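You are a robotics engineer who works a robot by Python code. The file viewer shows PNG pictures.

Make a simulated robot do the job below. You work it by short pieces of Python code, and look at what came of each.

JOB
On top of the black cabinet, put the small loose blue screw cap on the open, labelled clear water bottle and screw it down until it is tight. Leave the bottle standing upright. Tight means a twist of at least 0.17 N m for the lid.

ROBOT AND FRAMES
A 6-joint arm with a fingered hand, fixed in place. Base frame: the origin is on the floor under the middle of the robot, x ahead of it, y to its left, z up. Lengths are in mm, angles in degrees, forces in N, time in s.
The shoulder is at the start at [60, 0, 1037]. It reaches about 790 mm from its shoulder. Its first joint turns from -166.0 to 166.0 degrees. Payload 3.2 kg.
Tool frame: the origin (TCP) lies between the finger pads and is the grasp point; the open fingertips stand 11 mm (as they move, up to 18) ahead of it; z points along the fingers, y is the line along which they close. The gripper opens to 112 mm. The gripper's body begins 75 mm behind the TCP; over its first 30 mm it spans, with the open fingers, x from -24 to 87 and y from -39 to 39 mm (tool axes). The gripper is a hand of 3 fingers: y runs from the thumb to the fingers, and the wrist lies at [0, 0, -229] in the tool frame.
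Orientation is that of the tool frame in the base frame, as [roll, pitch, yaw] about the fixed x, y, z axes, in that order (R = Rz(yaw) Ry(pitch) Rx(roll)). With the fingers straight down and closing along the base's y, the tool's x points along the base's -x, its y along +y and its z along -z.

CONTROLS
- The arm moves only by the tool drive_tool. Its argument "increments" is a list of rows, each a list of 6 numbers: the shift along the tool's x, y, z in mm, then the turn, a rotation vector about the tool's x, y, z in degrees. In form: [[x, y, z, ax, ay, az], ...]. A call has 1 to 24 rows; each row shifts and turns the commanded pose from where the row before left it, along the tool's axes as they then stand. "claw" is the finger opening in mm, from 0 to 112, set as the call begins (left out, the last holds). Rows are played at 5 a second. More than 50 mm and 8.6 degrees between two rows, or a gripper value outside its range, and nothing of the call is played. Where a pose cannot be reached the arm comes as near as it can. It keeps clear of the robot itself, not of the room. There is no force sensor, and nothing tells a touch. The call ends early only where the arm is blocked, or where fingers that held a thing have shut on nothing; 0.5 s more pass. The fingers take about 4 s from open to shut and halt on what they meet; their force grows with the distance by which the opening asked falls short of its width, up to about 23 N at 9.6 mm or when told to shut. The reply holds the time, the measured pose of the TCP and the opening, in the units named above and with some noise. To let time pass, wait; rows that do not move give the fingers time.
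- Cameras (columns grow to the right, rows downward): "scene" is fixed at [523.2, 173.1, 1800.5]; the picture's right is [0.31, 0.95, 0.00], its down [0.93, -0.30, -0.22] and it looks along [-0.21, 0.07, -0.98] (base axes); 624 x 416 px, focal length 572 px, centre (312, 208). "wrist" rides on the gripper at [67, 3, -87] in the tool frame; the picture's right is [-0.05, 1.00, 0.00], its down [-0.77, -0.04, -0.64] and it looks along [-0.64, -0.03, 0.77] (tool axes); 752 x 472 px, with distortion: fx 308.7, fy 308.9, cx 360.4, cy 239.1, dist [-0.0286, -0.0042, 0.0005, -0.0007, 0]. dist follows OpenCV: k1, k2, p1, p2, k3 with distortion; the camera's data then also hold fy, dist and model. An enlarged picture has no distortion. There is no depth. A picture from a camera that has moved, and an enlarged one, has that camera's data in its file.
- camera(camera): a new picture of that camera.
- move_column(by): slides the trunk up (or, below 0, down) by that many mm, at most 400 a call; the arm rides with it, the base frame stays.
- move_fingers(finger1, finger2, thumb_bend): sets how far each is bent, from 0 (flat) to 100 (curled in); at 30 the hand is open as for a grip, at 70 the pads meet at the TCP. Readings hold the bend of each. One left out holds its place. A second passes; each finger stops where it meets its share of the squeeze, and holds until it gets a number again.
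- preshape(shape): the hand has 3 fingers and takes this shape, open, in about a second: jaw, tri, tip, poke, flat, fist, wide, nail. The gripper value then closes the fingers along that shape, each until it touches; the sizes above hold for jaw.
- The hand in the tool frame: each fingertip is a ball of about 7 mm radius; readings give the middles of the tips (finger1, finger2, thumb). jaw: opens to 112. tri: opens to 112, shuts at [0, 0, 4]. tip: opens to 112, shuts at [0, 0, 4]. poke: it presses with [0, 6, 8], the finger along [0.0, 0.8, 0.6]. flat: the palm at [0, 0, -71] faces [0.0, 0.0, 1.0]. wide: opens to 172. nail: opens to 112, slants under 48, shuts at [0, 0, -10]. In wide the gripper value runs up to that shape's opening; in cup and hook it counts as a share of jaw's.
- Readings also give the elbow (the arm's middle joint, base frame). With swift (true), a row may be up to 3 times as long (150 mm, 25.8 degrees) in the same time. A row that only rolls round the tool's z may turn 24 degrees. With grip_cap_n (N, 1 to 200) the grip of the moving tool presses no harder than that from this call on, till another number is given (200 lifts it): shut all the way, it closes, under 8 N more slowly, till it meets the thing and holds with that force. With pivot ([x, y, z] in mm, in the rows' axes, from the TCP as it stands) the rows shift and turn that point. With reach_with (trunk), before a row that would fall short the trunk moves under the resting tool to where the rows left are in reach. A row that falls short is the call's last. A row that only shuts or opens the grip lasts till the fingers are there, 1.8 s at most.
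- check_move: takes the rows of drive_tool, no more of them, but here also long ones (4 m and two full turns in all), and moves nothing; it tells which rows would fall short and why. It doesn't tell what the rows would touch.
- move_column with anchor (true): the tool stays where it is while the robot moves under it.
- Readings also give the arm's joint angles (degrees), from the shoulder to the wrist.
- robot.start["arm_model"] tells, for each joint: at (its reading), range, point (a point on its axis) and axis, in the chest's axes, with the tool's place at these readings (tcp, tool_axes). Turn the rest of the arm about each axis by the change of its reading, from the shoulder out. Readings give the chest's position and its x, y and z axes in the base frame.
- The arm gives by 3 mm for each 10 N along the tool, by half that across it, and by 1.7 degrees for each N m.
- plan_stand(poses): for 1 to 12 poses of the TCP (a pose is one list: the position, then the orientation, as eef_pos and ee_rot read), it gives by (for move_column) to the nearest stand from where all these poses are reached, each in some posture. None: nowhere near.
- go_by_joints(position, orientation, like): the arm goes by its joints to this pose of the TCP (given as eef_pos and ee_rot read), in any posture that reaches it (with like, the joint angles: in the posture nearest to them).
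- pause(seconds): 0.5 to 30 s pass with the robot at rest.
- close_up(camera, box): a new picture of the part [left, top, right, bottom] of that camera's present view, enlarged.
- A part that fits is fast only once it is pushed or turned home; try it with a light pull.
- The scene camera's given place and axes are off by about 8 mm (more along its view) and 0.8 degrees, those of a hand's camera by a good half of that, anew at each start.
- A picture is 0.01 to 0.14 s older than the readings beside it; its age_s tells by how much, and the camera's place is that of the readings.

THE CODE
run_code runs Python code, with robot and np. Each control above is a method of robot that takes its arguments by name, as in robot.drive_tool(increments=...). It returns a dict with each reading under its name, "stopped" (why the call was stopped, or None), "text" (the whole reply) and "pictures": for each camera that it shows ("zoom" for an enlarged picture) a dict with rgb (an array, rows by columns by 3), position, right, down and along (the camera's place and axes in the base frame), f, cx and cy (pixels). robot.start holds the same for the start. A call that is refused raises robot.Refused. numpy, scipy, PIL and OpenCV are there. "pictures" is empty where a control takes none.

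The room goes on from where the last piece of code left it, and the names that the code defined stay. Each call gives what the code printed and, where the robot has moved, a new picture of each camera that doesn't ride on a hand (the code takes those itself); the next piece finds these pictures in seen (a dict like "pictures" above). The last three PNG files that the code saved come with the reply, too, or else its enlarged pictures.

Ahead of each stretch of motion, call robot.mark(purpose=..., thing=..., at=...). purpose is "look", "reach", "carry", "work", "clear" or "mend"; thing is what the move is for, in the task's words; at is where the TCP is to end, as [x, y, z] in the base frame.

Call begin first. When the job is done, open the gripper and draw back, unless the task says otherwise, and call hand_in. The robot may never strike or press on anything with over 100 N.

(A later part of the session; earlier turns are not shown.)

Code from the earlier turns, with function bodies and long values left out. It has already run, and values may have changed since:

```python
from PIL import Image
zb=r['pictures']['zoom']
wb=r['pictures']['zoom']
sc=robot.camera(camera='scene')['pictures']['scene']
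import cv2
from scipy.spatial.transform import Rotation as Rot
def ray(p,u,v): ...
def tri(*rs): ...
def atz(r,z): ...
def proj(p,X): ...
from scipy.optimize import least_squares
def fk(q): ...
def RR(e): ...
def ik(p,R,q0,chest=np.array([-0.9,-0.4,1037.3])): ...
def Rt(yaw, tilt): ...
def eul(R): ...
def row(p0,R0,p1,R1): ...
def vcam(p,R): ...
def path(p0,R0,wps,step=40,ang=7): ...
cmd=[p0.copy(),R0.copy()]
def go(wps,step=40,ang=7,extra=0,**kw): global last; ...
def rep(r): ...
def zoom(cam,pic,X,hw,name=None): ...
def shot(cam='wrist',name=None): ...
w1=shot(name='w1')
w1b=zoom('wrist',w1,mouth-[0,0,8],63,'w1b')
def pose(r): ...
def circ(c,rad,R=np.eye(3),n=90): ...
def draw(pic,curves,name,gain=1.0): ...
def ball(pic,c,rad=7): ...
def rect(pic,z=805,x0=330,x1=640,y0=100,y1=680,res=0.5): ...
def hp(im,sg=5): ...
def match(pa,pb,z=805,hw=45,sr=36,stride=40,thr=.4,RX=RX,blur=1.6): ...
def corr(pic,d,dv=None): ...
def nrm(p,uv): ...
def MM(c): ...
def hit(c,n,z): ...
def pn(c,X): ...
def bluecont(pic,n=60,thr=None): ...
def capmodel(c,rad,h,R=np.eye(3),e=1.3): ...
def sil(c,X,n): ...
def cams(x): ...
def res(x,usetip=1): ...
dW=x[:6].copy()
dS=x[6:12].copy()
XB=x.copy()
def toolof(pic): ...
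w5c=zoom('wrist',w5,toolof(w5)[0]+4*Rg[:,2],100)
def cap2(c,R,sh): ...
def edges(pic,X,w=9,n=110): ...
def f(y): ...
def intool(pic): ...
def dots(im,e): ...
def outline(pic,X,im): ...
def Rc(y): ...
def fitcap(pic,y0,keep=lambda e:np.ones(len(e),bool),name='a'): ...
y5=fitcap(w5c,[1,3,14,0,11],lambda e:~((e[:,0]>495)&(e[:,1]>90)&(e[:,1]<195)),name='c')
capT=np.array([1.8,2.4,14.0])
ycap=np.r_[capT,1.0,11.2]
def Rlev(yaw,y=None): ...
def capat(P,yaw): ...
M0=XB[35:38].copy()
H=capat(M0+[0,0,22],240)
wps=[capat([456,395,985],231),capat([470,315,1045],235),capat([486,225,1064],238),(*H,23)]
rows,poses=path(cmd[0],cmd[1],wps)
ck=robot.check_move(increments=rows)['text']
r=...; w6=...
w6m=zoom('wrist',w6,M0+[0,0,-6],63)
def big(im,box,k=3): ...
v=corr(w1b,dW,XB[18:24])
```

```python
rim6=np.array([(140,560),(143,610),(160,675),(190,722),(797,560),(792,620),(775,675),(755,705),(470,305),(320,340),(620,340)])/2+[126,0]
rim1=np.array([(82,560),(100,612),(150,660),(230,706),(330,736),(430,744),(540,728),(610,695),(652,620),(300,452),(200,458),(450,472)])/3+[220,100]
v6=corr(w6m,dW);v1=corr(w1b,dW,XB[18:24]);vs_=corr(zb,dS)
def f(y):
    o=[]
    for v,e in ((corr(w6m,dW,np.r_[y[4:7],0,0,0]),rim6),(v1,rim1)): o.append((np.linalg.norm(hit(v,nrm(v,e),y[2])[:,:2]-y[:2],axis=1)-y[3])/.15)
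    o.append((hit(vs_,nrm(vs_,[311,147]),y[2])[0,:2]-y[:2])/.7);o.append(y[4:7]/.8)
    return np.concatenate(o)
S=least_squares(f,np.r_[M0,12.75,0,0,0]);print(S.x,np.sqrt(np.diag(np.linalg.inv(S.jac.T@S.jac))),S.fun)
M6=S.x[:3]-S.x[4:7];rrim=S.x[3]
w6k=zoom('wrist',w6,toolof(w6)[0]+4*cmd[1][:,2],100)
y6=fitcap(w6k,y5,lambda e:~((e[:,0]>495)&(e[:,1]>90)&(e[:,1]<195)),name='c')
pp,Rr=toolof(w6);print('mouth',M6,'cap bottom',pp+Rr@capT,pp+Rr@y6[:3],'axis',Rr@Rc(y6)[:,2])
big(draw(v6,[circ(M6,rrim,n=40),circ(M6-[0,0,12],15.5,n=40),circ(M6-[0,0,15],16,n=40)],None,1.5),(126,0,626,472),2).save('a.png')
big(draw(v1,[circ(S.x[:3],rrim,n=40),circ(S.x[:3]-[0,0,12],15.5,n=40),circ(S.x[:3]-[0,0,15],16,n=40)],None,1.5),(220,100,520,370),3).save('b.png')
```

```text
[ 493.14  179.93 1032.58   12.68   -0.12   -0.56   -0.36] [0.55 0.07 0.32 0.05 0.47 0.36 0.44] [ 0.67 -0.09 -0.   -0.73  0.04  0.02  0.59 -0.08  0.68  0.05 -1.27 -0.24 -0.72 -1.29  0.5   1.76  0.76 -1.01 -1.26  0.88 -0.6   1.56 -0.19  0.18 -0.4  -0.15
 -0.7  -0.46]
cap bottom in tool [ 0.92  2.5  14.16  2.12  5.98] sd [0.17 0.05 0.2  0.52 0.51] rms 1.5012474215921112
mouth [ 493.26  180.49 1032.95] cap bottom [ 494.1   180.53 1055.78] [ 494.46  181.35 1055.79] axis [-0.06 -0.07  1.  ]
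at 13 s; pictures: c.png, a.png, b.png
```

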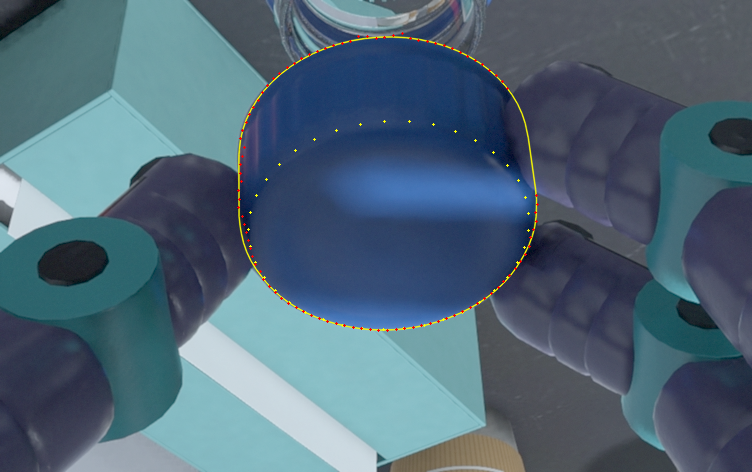

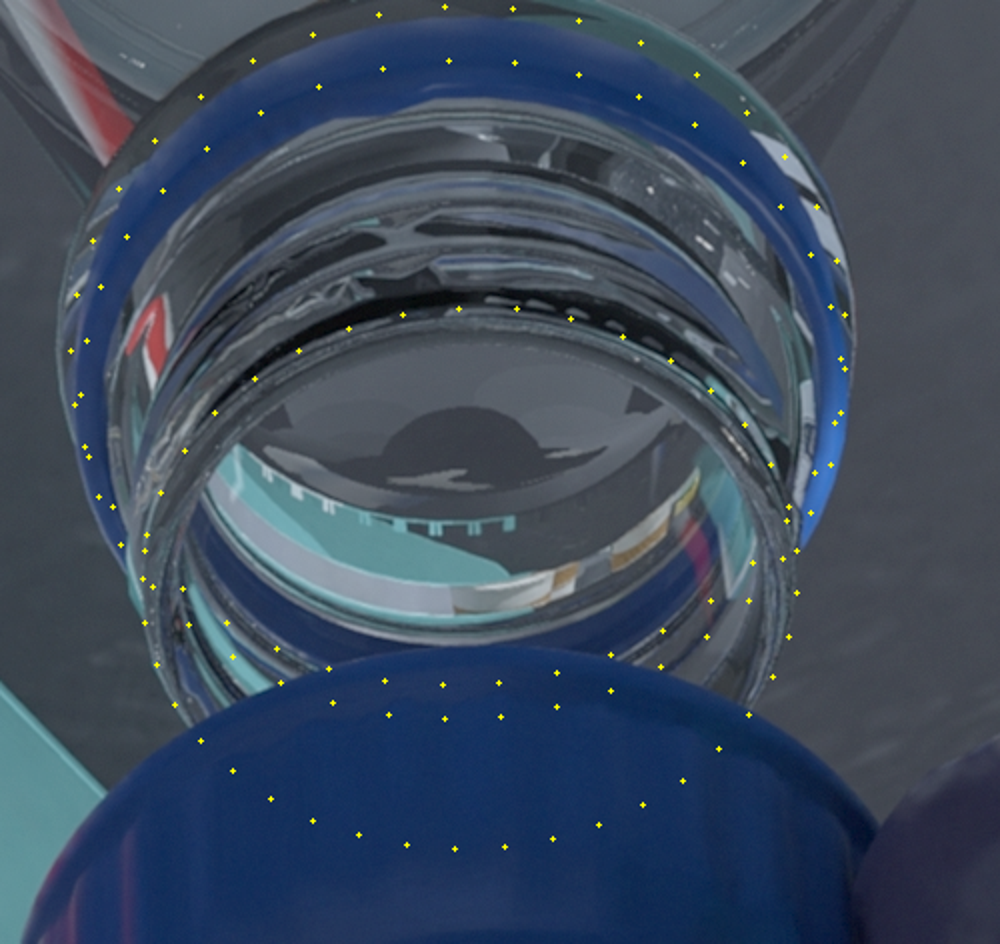

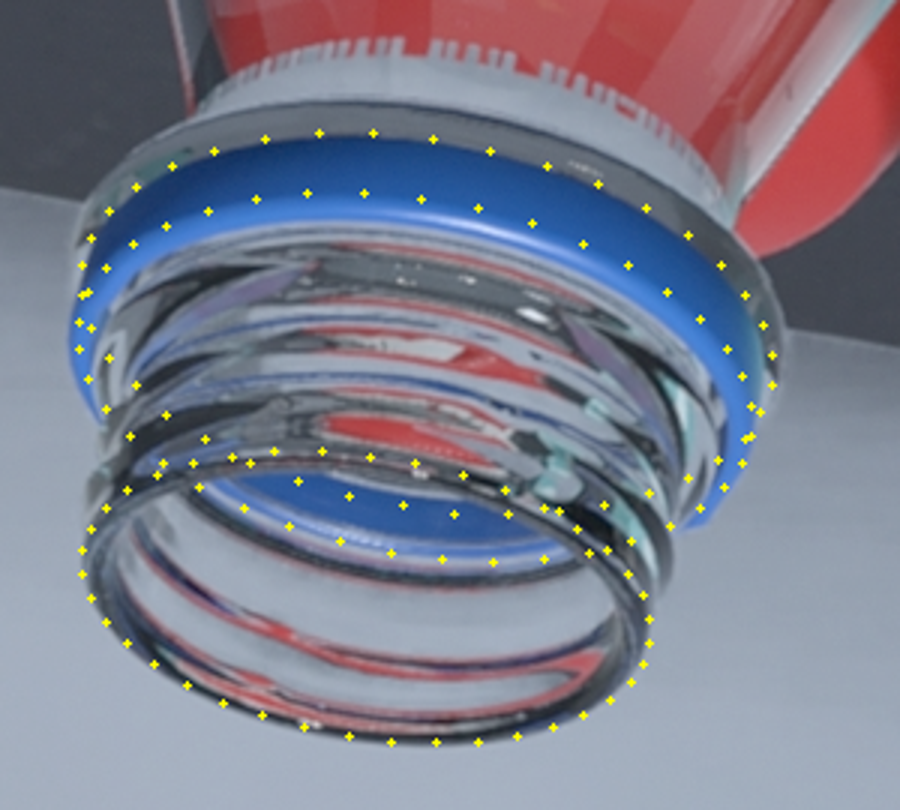

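```python
def enh(p,box=(215,20,555,345),k=2,g=2.0):
    im=np.array(big(p['rgb'],box,k)).astype(float);return (255*np.clip(im/np.percentile(im[150:500,150:500],99),0,1)**(1/1.3)).astype(np.uint8)
Image.fromarray(np.hstack([enh(w5c),enh(w6k)])).save('a.png')
for p in (w5c,w6k):print(p['f'],p['cx'],p['cy'])
s6=zoom('scene',sc,M0+[0,0,20],52);draw(corr(s6,dS),[circ(M6,rrim,n=40)],'b',1.5);
```

```text
1153.2 374.1 302.1
1153.2 374.1 302.1
at 13 s; pictures: a.png, b.png
```

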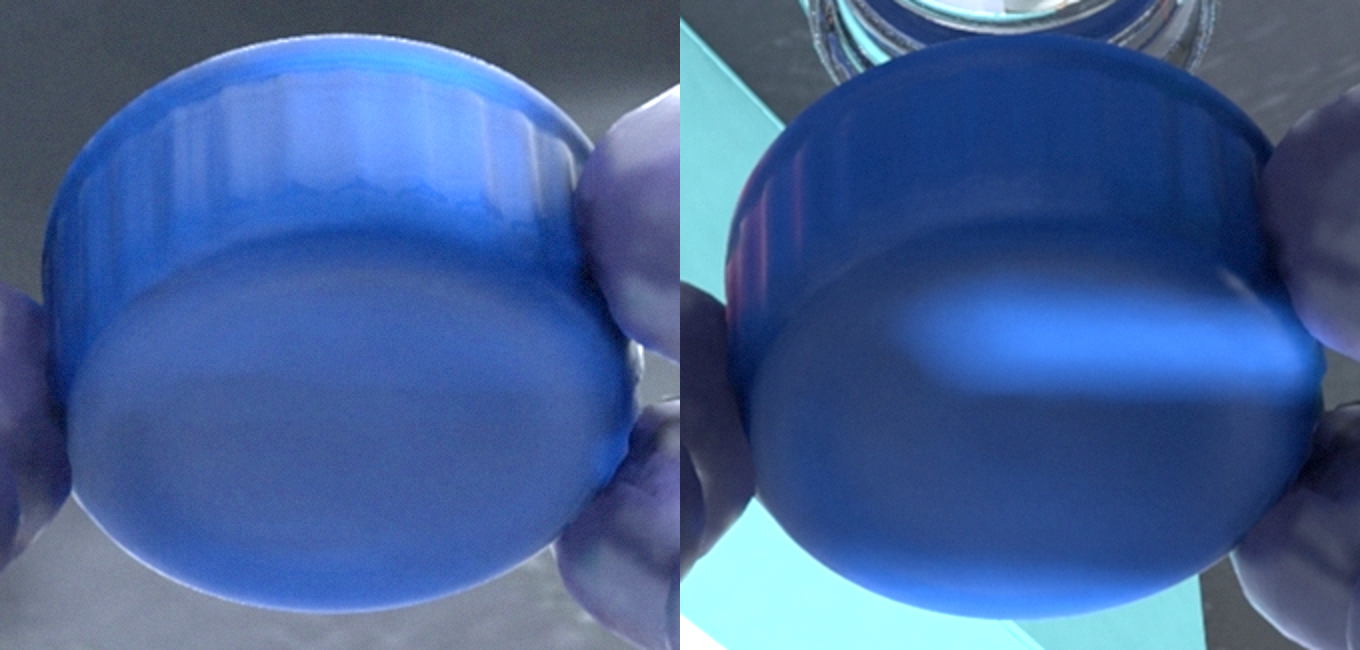

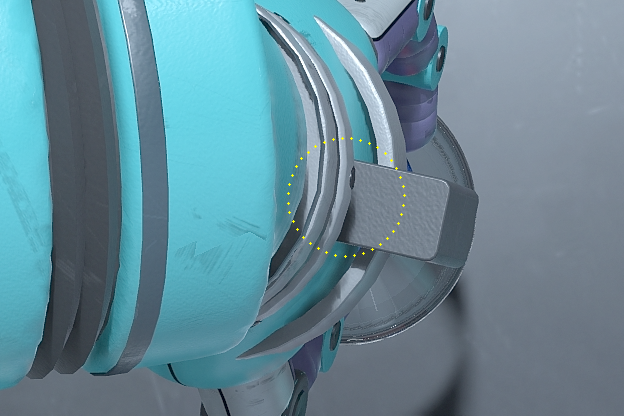

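```python
ycap=np.array([1.3,2.5,14.1,1.8,8.0])
off=toolof(w6)[0]-cmd[0];print(off)
P,R=capat(M6+[0,0,1.5],240)
r=go([(P-off,R)],step=6,extra=1)
w7=shot(name='w7');pp,Rr=toolof(w7)
w7k=zoom('wrist',w7,pp+4*Rr[:,2],100)
y7=fitcap(w7k,y6,lambda e:~((e[:,0]>495)&(e[:,1]>90)&(e[:,1]<195)),name='c')
print('cap bottom',pp+Rr@ycap[:3],pp+Rr@y7[:3],'axis',Rr@Rc(y7)[:,2])
w7m=zoom('wrist',w7,M6,85);v7=corr(w7m,dW)
big(draw(v7,[circ(M6-[0,0,12],15.5,n=40),circ(M6-[0,0,15],16,n=40)],None,1.5),(126,0,626,472),2).save('a.png')
```

```text
[1.1  0.75 1.96]
t: 14.1
eef_pos: [495.8, 177.9, 1046.8]
ee_rot: [178.3, 8.2, -120.2]
width: 25.9
shape: jaw
bend: [60.0, 60.0, 62.0]
fingertips: [[9.9, 20.8, 4.1], [-10.4, 19.9, 4.0], [0.4, -18.3, 2.8]]
joint angles: [-18.9, 33.3, 0.0, 75.6, -14.8, 78.3, -155.9]
elbow: [239.4, 61.3, 1326.1]
joints allow a turn about the tool's z of: [320.0, -10.0]
trunk travel left (down, up): [-580.0, 10.0]
chest position: [0.2, -1.0, 1095.6]
chest axes: [[1.0, 0.0, -0.0002], [0.0, 1.0, -0.0002], [0.0002, 0.0002, 1.0]]
stopped None cmd [ 494.37  177.69 1046.54] [ 178.19    8.   -120.13] err [1.43 0.21 0.26] [ 0.12 -0.2  -0.09]
cap bottom in tool [ 1.07  2.53 14.07  2.05  6.66] sd [0.15 0.05 0.18 0.49 0.45] rms 1.3095044366985695
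cap bottom [ 492.54  180.4  1033.24] [ 492.62  180.61 1033.31] axis [-0.02 -0.02  1.  ]
at 14 s; pictures: scene, w7.png, c.png, a.png
```

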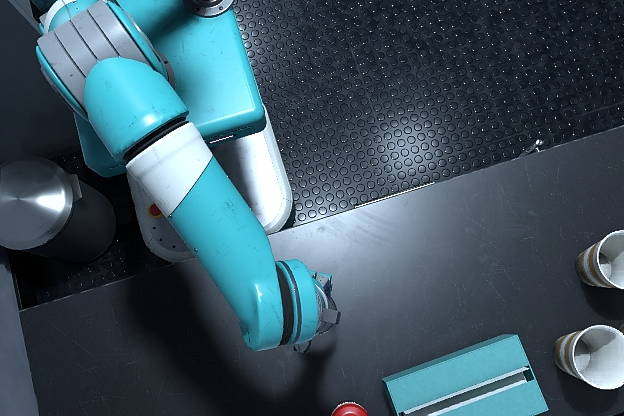

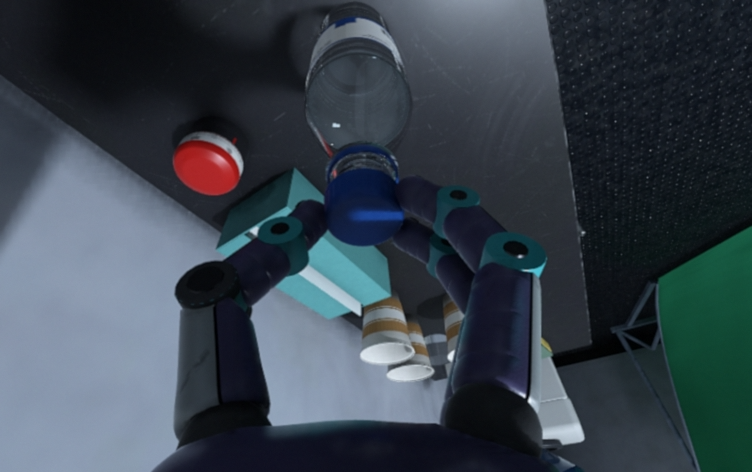

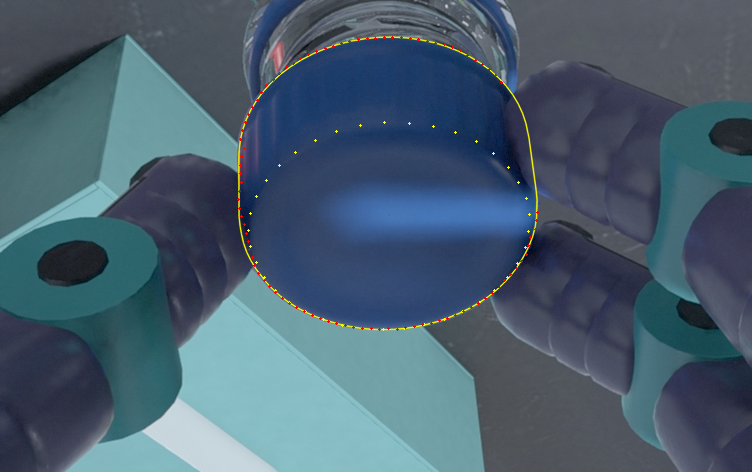

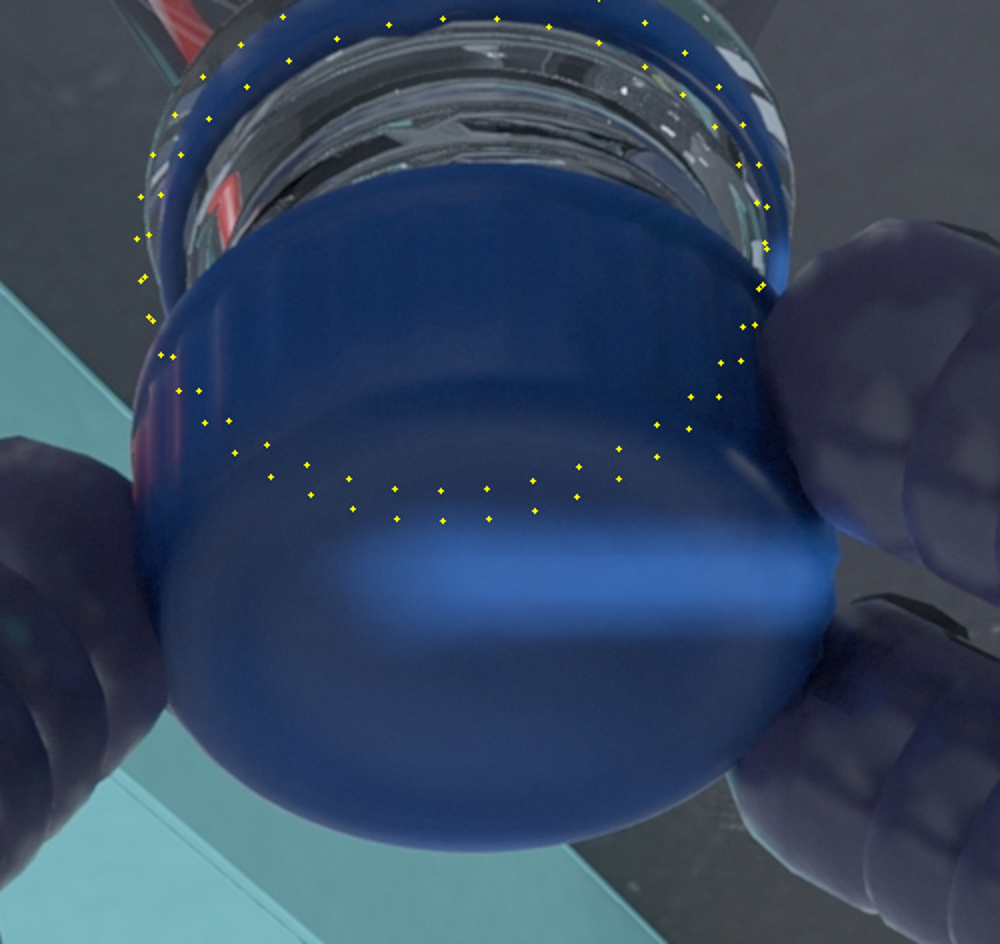

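```python
def ringm(M,rs): return np.vstack([circ(M-[0,0,rs[1]],rs[0],n=73),circ(M-[0,0,rs[1]-2.5],rs[0],n=73)])
def ringedges(v,M,rs,w,lim=0.0):
    e=edges(v,ringm(M,rs),w,140);c=proj(v,M-[0,0,rs[1]])[0];wd=np.ptp(e[:,0])/2
    return e[(e[:,1]<c[1]+lim*wd)&(e[:,1]>3)]
rs=np.array([16.1,14.3])
for w in (10,5):
    e=ringedges(v6,M6,rs,w,.4);S=least_squares(lambda y:sil(v6,ringm(M6,y),nrm(v6,e))*v6['f'],rs,loss='cauchy');rs=S.x
print(rs,S.fun.std())
def fitring(pic,M,lim=0.,name='a'):
    v=corr(pic,dW);M=np.array(M,float);Mi=M.copy()
    for w in (16,8,5):
        e=ringedges(v,M,rs,w,lim);S=least_squares(lambda y:np.r_[sil(v,ringm(y,rs),nrm(v,e))*v['f'],(y-Mi)/1.5],M,loss='soft_l1');M=S.x
    im=draw(v,[],None,1.6);Image.fromarray(dots(outline(v,ringm(M,rs),im),e)).save(name+'.png')
    print('mouth',M,np.sqrt(np.diag(np.linalg.inv(S.jac.T@S.jac))),S.fun.std());return M
w7m=zoom('wrist',w7,M6-[0,0,10],70)
M7=fitring(w7m,M6,.2);print('cap - mouth',pp+Rr@ycap[:3]-M7)
```

```text
[15.78 14.68] 1.3566269945329197
mouth [ 492.24  180.75 1031.26] [0.06 0.1  0.2 ] 1.4229975806330293
cap - mouth [ 0.3  -0.36  1.98]
at 14 s; pictures: a.png
```

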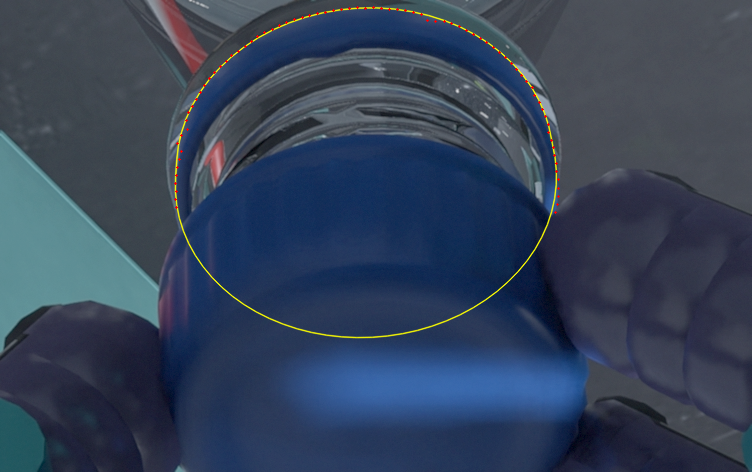

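```python
AX=cmd[0]+cmd[1]@ycap[:3]-[.3,-.36,1.98]  # mouth in commanded coordinates
print(AX)
r=go([capat(AX-[0,0,8],240)],step=2.1,extra=1)
def meas(tag,dz=8,y0=None):
    w=shot(name='w');pp,Rr=toolof(w)
    k=zoom('wrist',w,pp+4*Rr[:,2],100)
    y=fitcap(k,y7 if y0 is None else y0,lambda e:~((e[:,0]>495)&(e[:,1]>90)&(e[:,1]<195)),name='c')
    cb=pp+Rr@y[:3];m=zoom('wrist',w,cb,70)
    M=fitring(m,cb+[0,0,dz],-.1);print('cap - mouth',cb-M,'axis',Rr@Rc(y)[:,2])
    draw(m,[],'b',1.7)
    D[tag]=dict(w=w,k=k,m=m,y=y,M=M,b=zoom('wrist',w,M-[0,0,115],110));return D[tag]
D={}
meas(8);
```

```text
[ 491.86  180.1  1030.5 ]
t: 15.8
eef_pos: [496.2, 178.1, 1037.9]
ee_rot: [178.2, 8.2, -120.1]
width: 26.3
shape: jaw
bend: [60.0, 61.0, 62.0]
fingertips: [[9.9, 20.8, 4.1], [-10.4, 19.9, 4.0], [0.0, -17.4, 3.6]]
joint angles: [-18.9, 33.8, 0.0, 76.7, -13.9, 76.2, -155.4]
elbow: [242.1, 64.7, 1325.8]
joints allow a turn about the tool's z of: [320.0, -10.0]
trunk travel left (down, up): [-580.0, 10.0]
chest position: [-0.3, -1.2, 1095.6]
chest axes: [[1.0, 0.0, 0.0003], [0.0, 1.0, 0.0], [-0.0003, 0.0, 1.0]]
stopped None cmd [ 494.07  178.05 1036.56] [ 178.19    8.   -120.13] err [2.13 0.05 1.34] [ 0.17 -0.11  0.03]
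cap bottom in tool [ 1.19  2.86 12.7   1.18  6.92] sd [0.15 0.05 0.17 0.45 0.43] rms 1.306323618087478
mouth [ 494.12  181.2  1031.19] [0.09 0.17 0.33] 1.2425828797512297
cap - mouth [-0.35 -0.31 -4.77] axis [-0.   -0.02  1.  ]
at 16 s; pictures: scene, c.png, a.png, b.png
```

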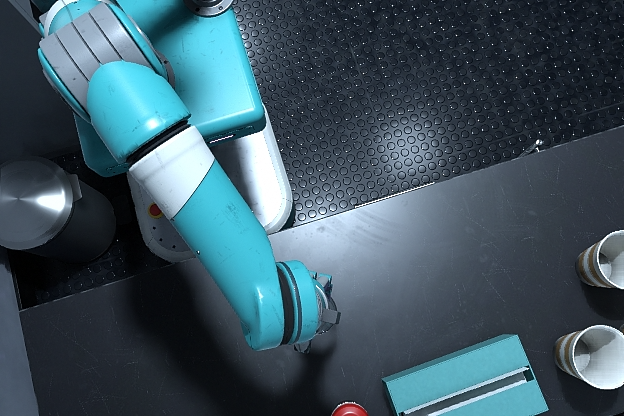

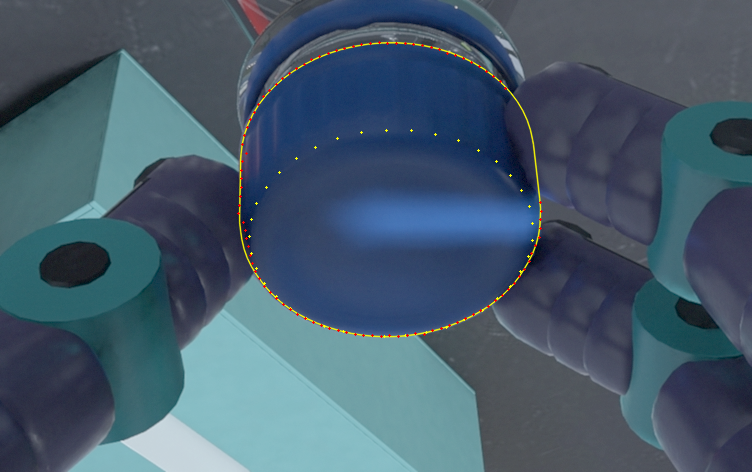

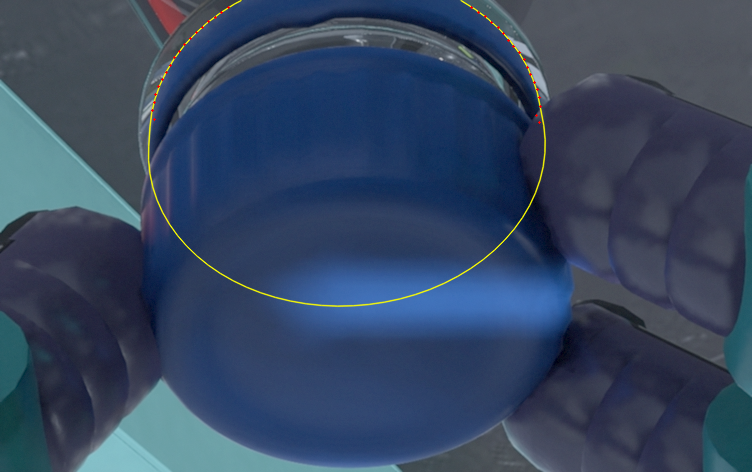

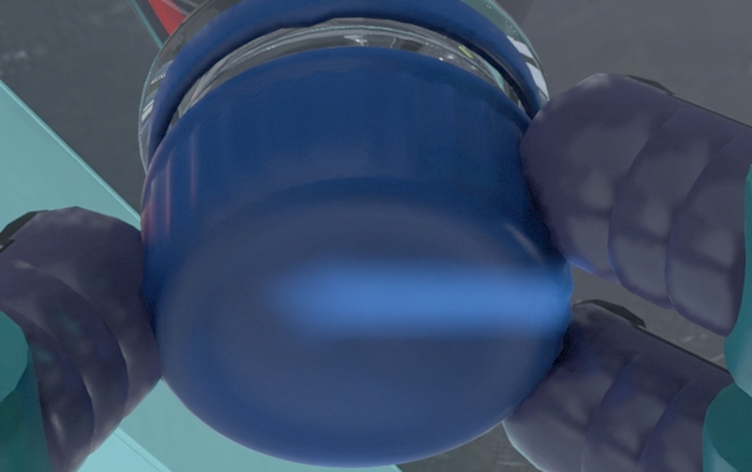

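```python
ycap=np.array([1.2,2.8,12.9,1.8,8.0]);PV=cmd[0]+cmd[1]@ycap[:3];yaw=240.;print(PV)
def turn(deg,dz,da=8,dxy=(0,0),**kw):
    global yaw,PV
    n=int(np.ceil(abs(deg)/da));d=np.r_[dxy,dz];wps=[capat(PV+d*i/n,yaw-deg*i/n) for i in range(1,n+1)]
    robot.mark(purpose='work',thing='blue screw cap',at=[float(v) for v in wps[-1][0]])
    r=go(wps,ang=8.5,**kw);yaw-=deg;PV=PV+d;return r
def unwrap(pic,c,rad=32.5,z0=850,z1=970):
    v=corr(pic,dW);a=np.radians(np.arange(0,360,.3));zz=np.arange(z1,z0,-.5);Aa,Z=np.meshgrid(a,zz)
    N=np.c_[np.cos(Aa).ravel(),np.sin(Aa).ravel(),0*Z.ravel()];P=np.r_[c[:2],0]+rad*N;P[:,2]=Z.ravel()
    uv=proj(v,P).astype(np.float32);uv[((v['position']-P)*N).sum(1)<0]=-10
    im=cv2.remap(v['rgb'],uv[:,0].reshape(Z.shape),uv[:,1].reshape(Z.shape),cv2.INTER_CUBIC);im=(255*(im/255.)**.6).astype(np.uint8)
    im[:8,::100]=255;return im
r=turn(96,-1.0)
def meas(tag,dz=6,y0=None):
    w=shot(name='w');pp,Rr=toolof(w)
    k=zoom('wrist',w,pp+4*Rr[:,2],100)
    y=fitcap(k,D[8]['y'] if y0 is None else y0,lambda e:~((e[:,0]>495)&(e[:,1]>90)&(e[:,1]<195)),name='c')
    cb=pp+Rr@y[:3];m=zoom('wrist',w,cb-[0,0,1],85)
    M=fitring(m,cb+[0,0,dz],-.1);print('cap - mouth',cb-M,'axis',Rr@Rc(y)[:,2])
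    draw(m,[],'b',1.7)
    D[tag]=dict(w=w,k=k,m=m,y=y,M=M,b=zoom('wrist',w,M-[0,0,115],110));draw(w,[],'w',1.3);return D[tag]
meas(9)
def labels(*tags): Image.fromarray(np.vstack([unwrap(wb,M0),unwrap(w1,M0)]+[unwrap(D[t]['b'],D[t]['M']) for t in tags])).save('l.png')
labels(8,9)
```

```text
[ 491.6   180.17 1023.71]
t: 18.7
eef_pos: [492.0, 178.8, 1036.9]
ee_rot: [177.9, 7.9, 143.4]
width: 25.1
shape: jaw
bend: [60.0, 61.0, 62.0]
fingertips: [[9.9, 20.8, 4.1], [-10.4, 19.9, 4.0], [-0.1, -18.1, 2.9]]
joint angles: [-25.4, 32.8, 0.0, 78.6, -27.5, 74.6, -46.3]
elbow: [233.9, 81.8, 1328.0]
joints allow a turn about the tool's z of: [210.0, -120.0]
trunk travel left (down, up): [-580.0, 10.0]
chest position: [-0.3, -1.2, 1095.6]
chest axes: [[1.0, 0.0, 0.0003], [0.0, 1.0, 0.0], [-0.0003, 0.0, 1.0]]
stopped None cmd [ 489.23  177.93 1035.56] [178.19   8.   143.87] err [2.77 0.87 1.34] [ 0.29 -0.09 -0.43]
cap bottom in tool [ 0.82  2.3  13.15  1.07  4.97] sd [0.2  0.06 0.22 0.6  0.61] rms 1.8933383388733251
mouth [ 494.19  181.37 1030.9 ] [0.16 0.12 0.32] 1.0750985071236656
cap - mouth [ 0.07  0.02 -5.87] axis [-0.05  0.01  1.  ]
at 19 s; pictures: scene, b.png, w.png, l.png
```

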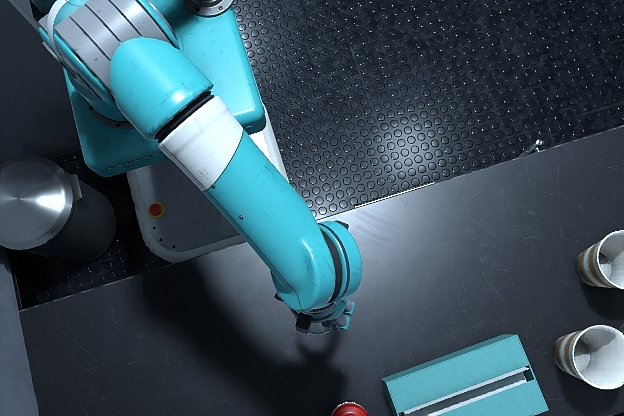

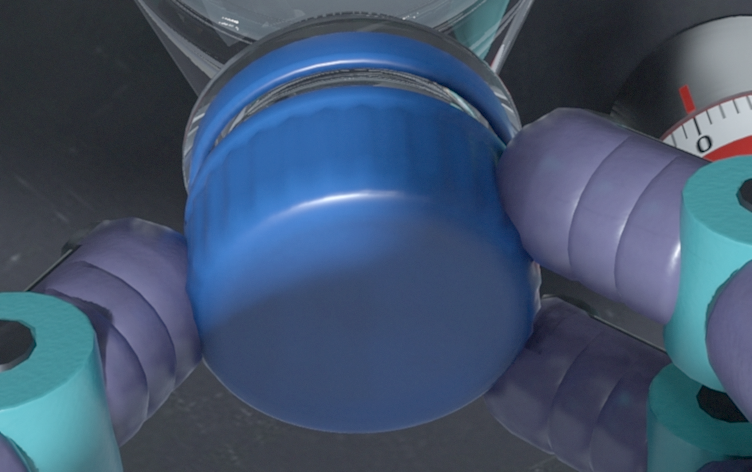

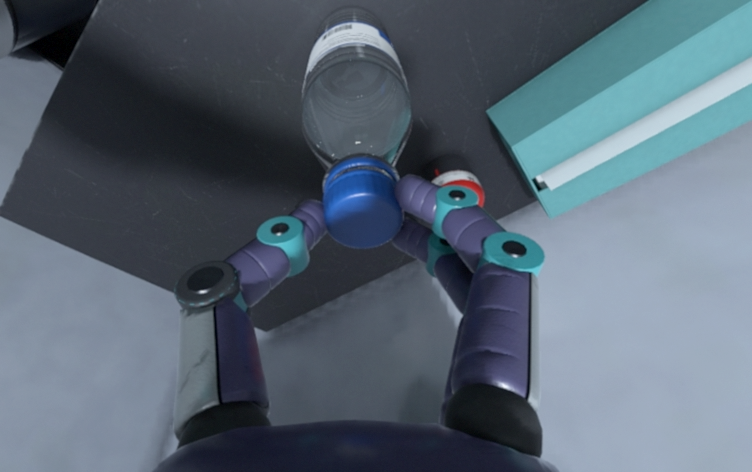

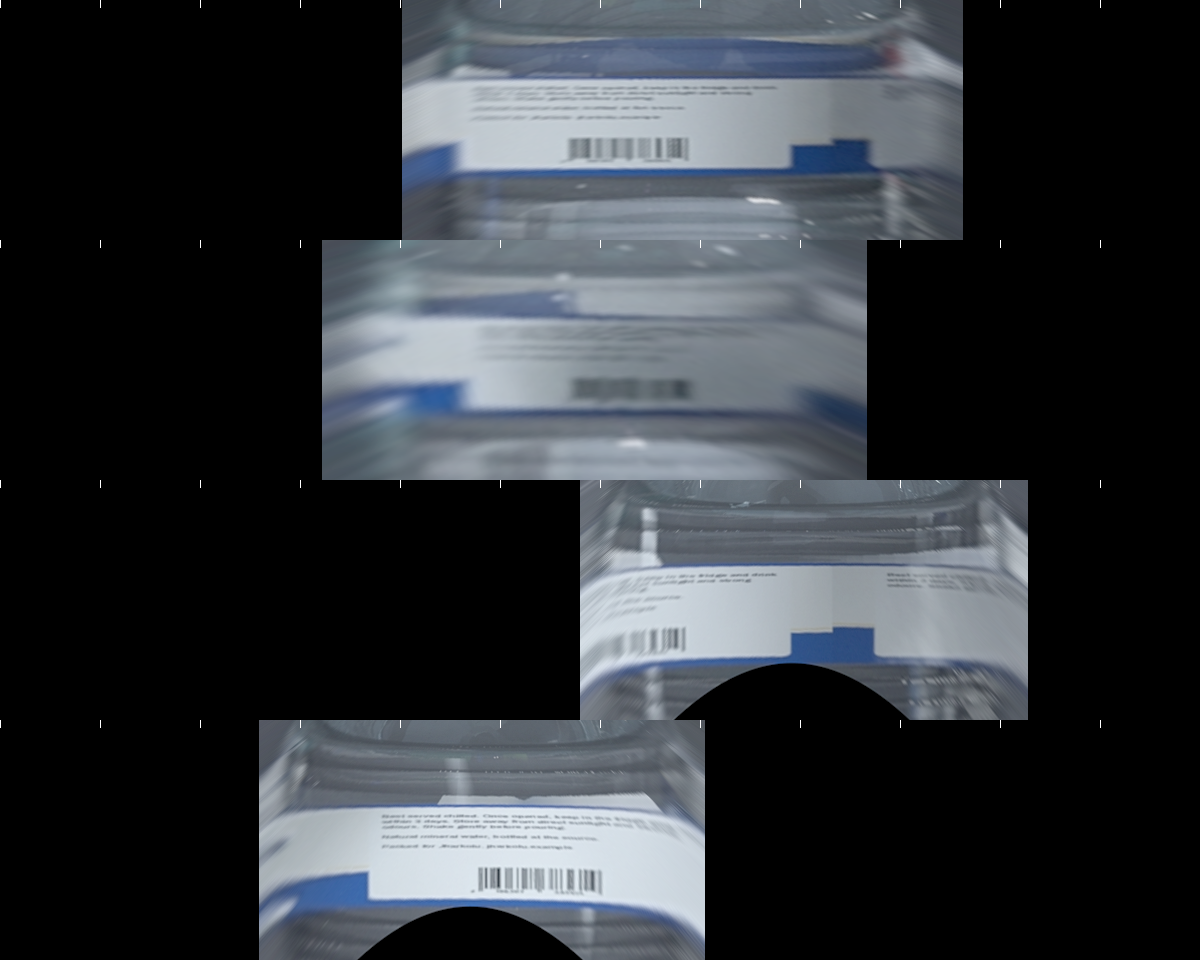

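```python
def turn(deg,dz,pre=0,da=8,dxy=(0,0),**kw):
    global yaw,PV
    n=int(np.ceil(abs(deg)/da));d=np.r_[dxy,dz];wps=[]
    if pre:
        m=int(np.ceil(abs(pre)/1.5));wps=[capat(PV+[0,0,pre*i/m],yaw) for i in range(1,m+1)];PV=PV+[0,0,pre]
    wps+=[capat(PV+d*i/n,yaw-deg*i/n) for i in range(1,n+1)]
    robot.mark(purpose='work',thing='blue screw cap',at=[float(v) for v in wps[-1][0]])
    r=go(wps,ang=8.5,**kw);yaw-=deg;PV=PV+d;return r
def meas(tag,dz=6,y0=None):
    w=shot(name='w');pp,Rr=toolof(w)
    k=zoom('wrist',w,pp+4*Rr[:,2],100)
    y=fitcap(k,D[max(D)]['y'] if y0 is None else y0,lambda e:~((e[:,0]>495)&(e[:,1]>90)&(e[:,1]<215)),name='c')
    cb=pp+Rr@y[:3];m=zoom('wrist',w,cb-[0,0,1],85)
    M=fitring(m,cb+[0,0,dz],-.1);print('cap - mouth',cb-M,'axis',Rr@Rc(y)[:,2],'tool err by camera',pp-cmd[0])
    draw(m,[],'b',1.7)
    D[tag]=dict(w=w,k=k,m=m,y=y,M=M,b=zoom('wrist',w,M-[0,0,115],110));draw(w,[],'w',1.3);return D[tag]
r=turn(72,-1.2,pre=-4.5,claw=0,grip_cap_n=200)
meas(10,7,y0=D[9]['y']-[0,0,1.5,0,0]);labels(9,10)
```

```text
t: 21.5
eef_pos: [489.9, 181.5, 1035.0]
ee_rot: [178.0, 8.0, 71.7]
width: 26.0
shape: jaw
bend: [60.0, 61.0, 62.0]
fingertips: [[10.2, 19.8, 4.7], [-10.4, 19.9, 4.0], [0.4, -15.9, 1.9]]
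joint angles: [-26.4, 41.7, 0.0, 63.3, -35.8, 95.0, 17.5]
elbow: [257.9, 103.0, 1296.0]
joints allow a turn about the tool's z of: [150.0, -190.0]
trunk travel left (down, up): [-580.0, 10.0]
chest position: [-1.5, 0.1, 1097.2]
chest axes: [[1.0, 0.0001, 0.001], [-0.0001, 1.0, 0.0001], [-0.001, -0.0001, 1.0]]
stopped None cmd [ 488.73  181.73 1029.86] [178.19   8.    71.87] err [ 1.17 -0.23  5.14] [-0.06 -0.18 -0.15]
cap bottom in tool [ 0.7   2.48 11.14  4.48  5.02] sd [0.2  0.06 0.24 0.66 0.57] rms 1.6673922710242892
mouth [ 492.45  181.3  1030.62] [0.05 0.17 0.28] 0.7357701957087466
cap - mouth [-0.22  0.16 -6.37] axis [0.06 0.03 1.  ] tool err by camera [1.03 1.38 5.43]
at 21 s; pictures: scene, b.png, w.png, l.png
```

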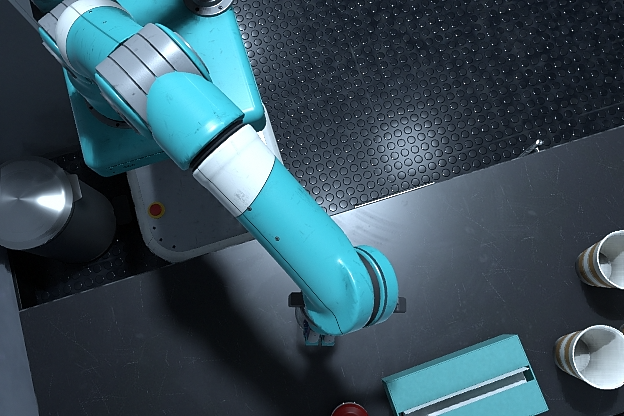

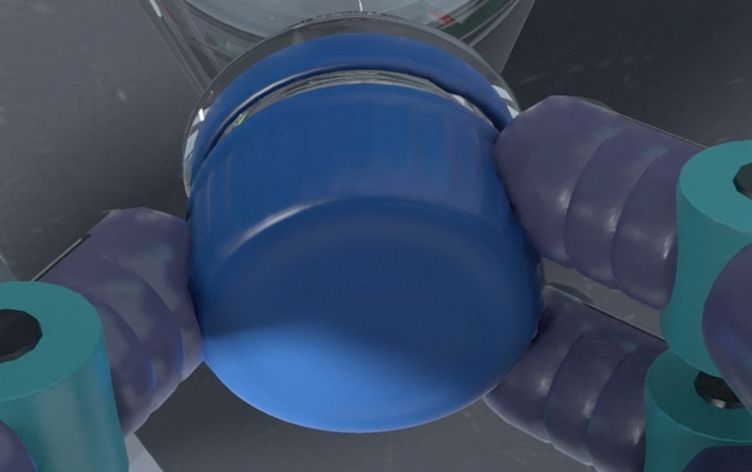

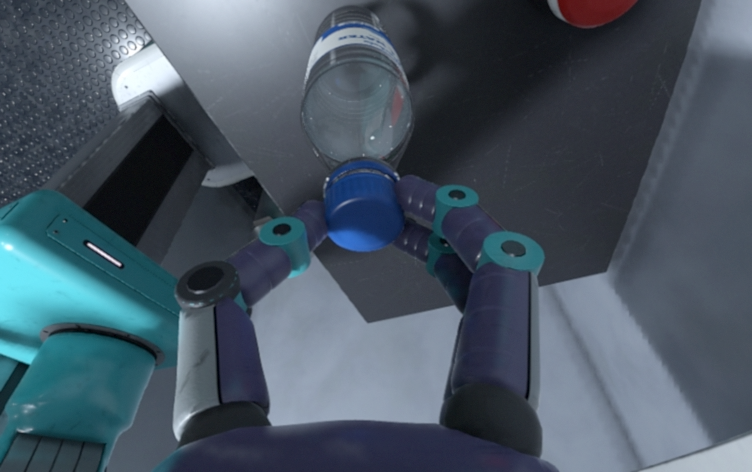

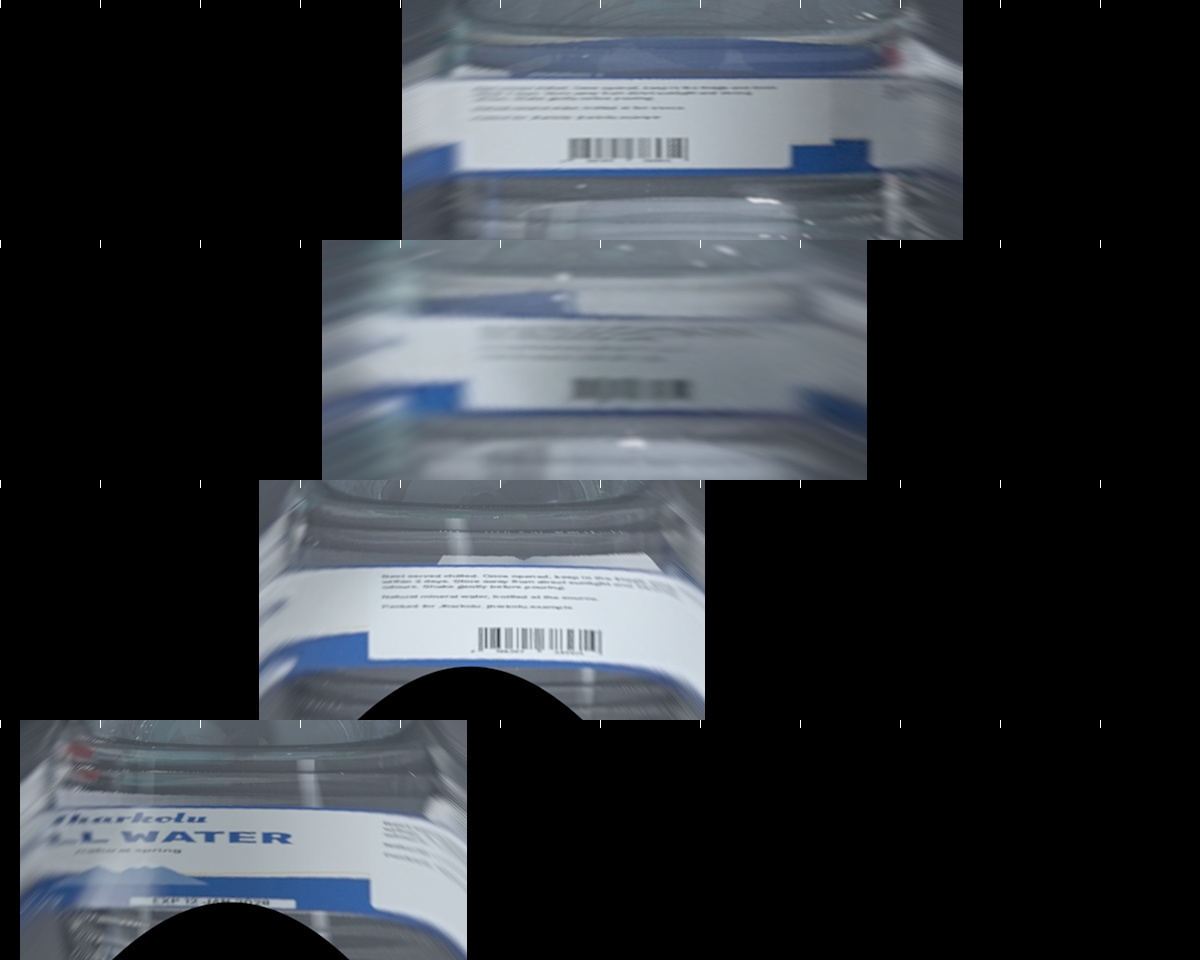

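```python
print(ik(*capat(PV,yaw-152),np.array(r['joint angles']),np.array(r['chest position'])))
r=turn(152,-1.8)
meas(11,7.5);labels(8,9,10,11)
```

```text
(array([-18.49,  39.47,   0.  ,  68.36, -16.73,  86.71, 160.64]), np.float64(5.07498043589294e-10))
t: 25.8
eef_pos: [494.5, 180.6, 1032.9]
ee_rot: [178.1, 8.1, -80.4]
width: 26.0
shape: jaw
bend: [60.0, 61.0, 62.0]
fingertips: [[10.2, 19.8, 4.7], [-10.4, 19.9, 4.0], [0.4, -15.9, 1.9]]
joint angles: [-18.6, 39.2, 0.0, 67.9, -17.1, 87.7, 160.7]
elbow: [263.0, 67.8, 1304.0]
joints allow a turn about the tool's z of: [10.0, -330.0]
trunk travel left (down, up): [-580.0, 10.0]
chest position: [-1.1, -0.0, 1097.1]
chest axes: [[1.0, 0.0001, 0.0006], [-0.0001, 1.0, 0.0001], [-0.0006, -0.0001, 1.0]]
stopped None cmd [ 494.86  180.13 1028.06] [178.19   8.   -80.13] err [-0.36  0.47  4.84] [ 0.09  0.1  -0.26]
cap bottom in tool [ 0.98  2.88 11.08  1.9   5.29] sd [0.19 0.05 0.22 0.55 0.53] rms 1.5854990602061025
mouth [ 493.15  181.21 1031.72] [0.04 0.2  0.33] 0.9859707141637977
cap - mouth [-0.03 -0.28 -7.43] axis [ 0.01 -0.04  1.  ] tool err by camera [1.54 0.86 7.25]
at 26 s; pictures: scene, b.png, w.png, l.png
```

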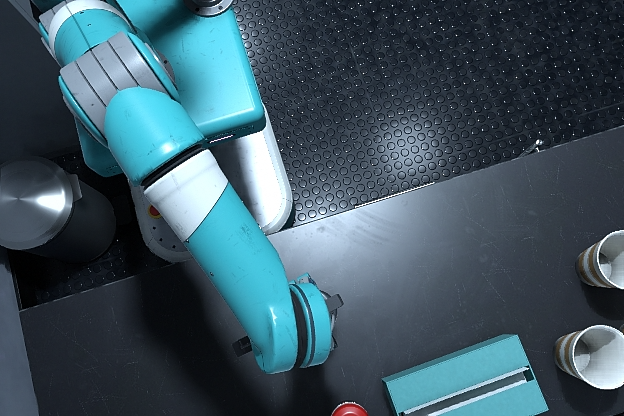

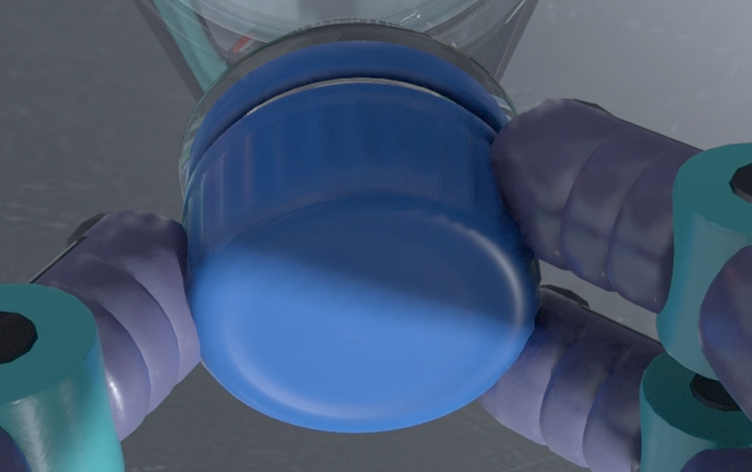

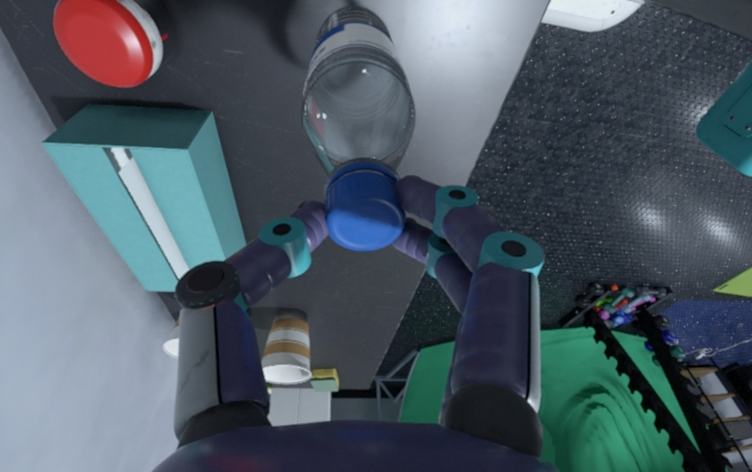

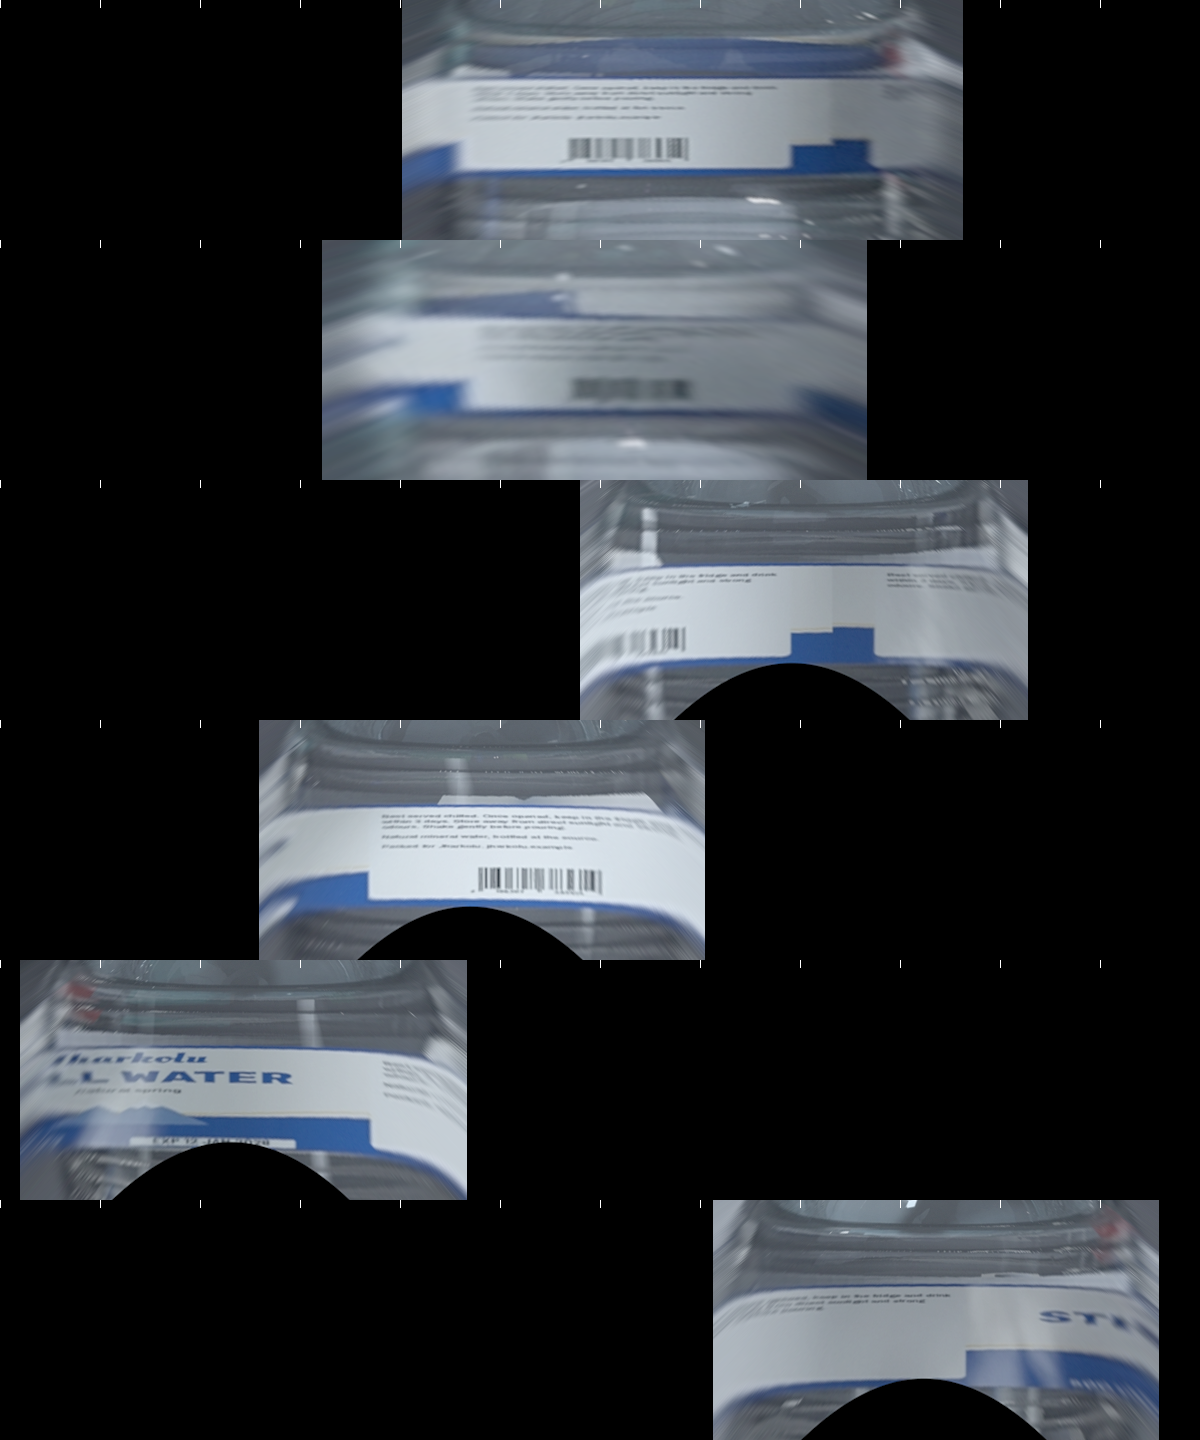

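```python
ZT=XB[30];CB=cams(XB);RX2=dict(x0=340,x1=700,y0=-150,y1=500,res=0.5)
def locate(w):
    v=corr(w,dW);Ns=[];Ps=[]
    for k in ('w0','w1','sc'):
        m=match(CB[k],v,ZT,hw=36,sr=12,stride=24,thr=.45,RX=RX2)
        if m: Ps.append(np.array([a[2] for a in m]));Ns.append(nrm(v,[a[1] for a in m]))
    Ps=np.vstack(Ps);Ns=np.vstack(Ns)
    S=least_squares(lambda d:np.r_[(hit(corr(w,dW,d),Ns,ZT)-Ps)[:,:2].ravel()/.35,d/[1,1,1,.15,.15,.15]],np.zeros(6),loss='soft_l1')
    return S.x,len(Ps),np.sqrt(np.diag(np.linalg.inv(S.jac.T@S.jac)))
def fixpt(w,d,X):
    c=corr(w,dW)['position'];return c+d[:3]+Rot.from_rotvec(np.radians(d[3:])).apply(X-c)
for t,(w,M) in {6:(w6,M6),7:(w7,M7),**{t:(D[t]['w'],D[t]['M']) for t in D}}.items():
    d,n,sd=locate(w);print(t,n,d,sd,'mouth',fixpt(w,d,M),'tcp',fixpt(w,d,toolof(w)[0]),eul(Rot.from_rotvec(np.radians(d[3:])).as_matrix()@toolof(w)[1]))
pp,Rr=toolof(D[11]['w']);g=zoom('wrist',D[11]['w'],pp+Rr@[10,2,12],63);draw(g,[],'a',1.8);
```

```text
6 417 [-2.54 -1.24 -0.95  0.22 -0.23 -0.2 ] [0.31 0.14 0.17 0.03 0.04 0.02] mouth [ 491.45  179.54 1032.46] tcp [ 494.03  177.36 1069.34] [ 178.96   11.15 -120.01]
7 368 [-0.66 -0.79  0.33  0.06 -0.1  -0.12] [0.31 0.14 0.18 0.03 0.05 0.02] mouth [ 491.91  179.99 1031.75] tcp [ 494.37  177.54 1047.79] [ 178.3     8.24 -120.13]
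8 354 [-1.93 -0.85 -0.14  0.06 -0.09 -0.13] [0.31 0.13 0.19 0.03 0.05 0.02] mouth [ 492.5   180.35 1031.19] tcp [ 494.65  177.87 1039.07] [ 178.25    8.28 -120.12]
9 373 [-0.93 -0.39 -0.02  0.03 -0.14 -0.06] [0.22 0.11 0.1  0.02 0.04 0.01] mouth [ 493.44  180.95 1031.02] tcp [ 491.09  179.31 1038.2 ] [177.87   7.78 143.42]
10 187 [-0.69 -0.63 -0.15 -0.16 -0.1   0.13] [0.28 0.18 0.17 0.03 0.04 0.02] mouth [ 492.11  180.37 1030.65] tcp [ 489.41  182.19 1035.31] [177.9    7.88  71.84]
11 138 [-1.54 -0.91 -1.03  0.26  0.06  0.02] [0.36 0.2  0.26 0.04 0.05 0.03] mouth [ 491.5   180.7  1031.08] tcp [ 494.75  180.46 1034.66] [178.14   7.97 -80.33]
at 26 s; pictures: a.png
```

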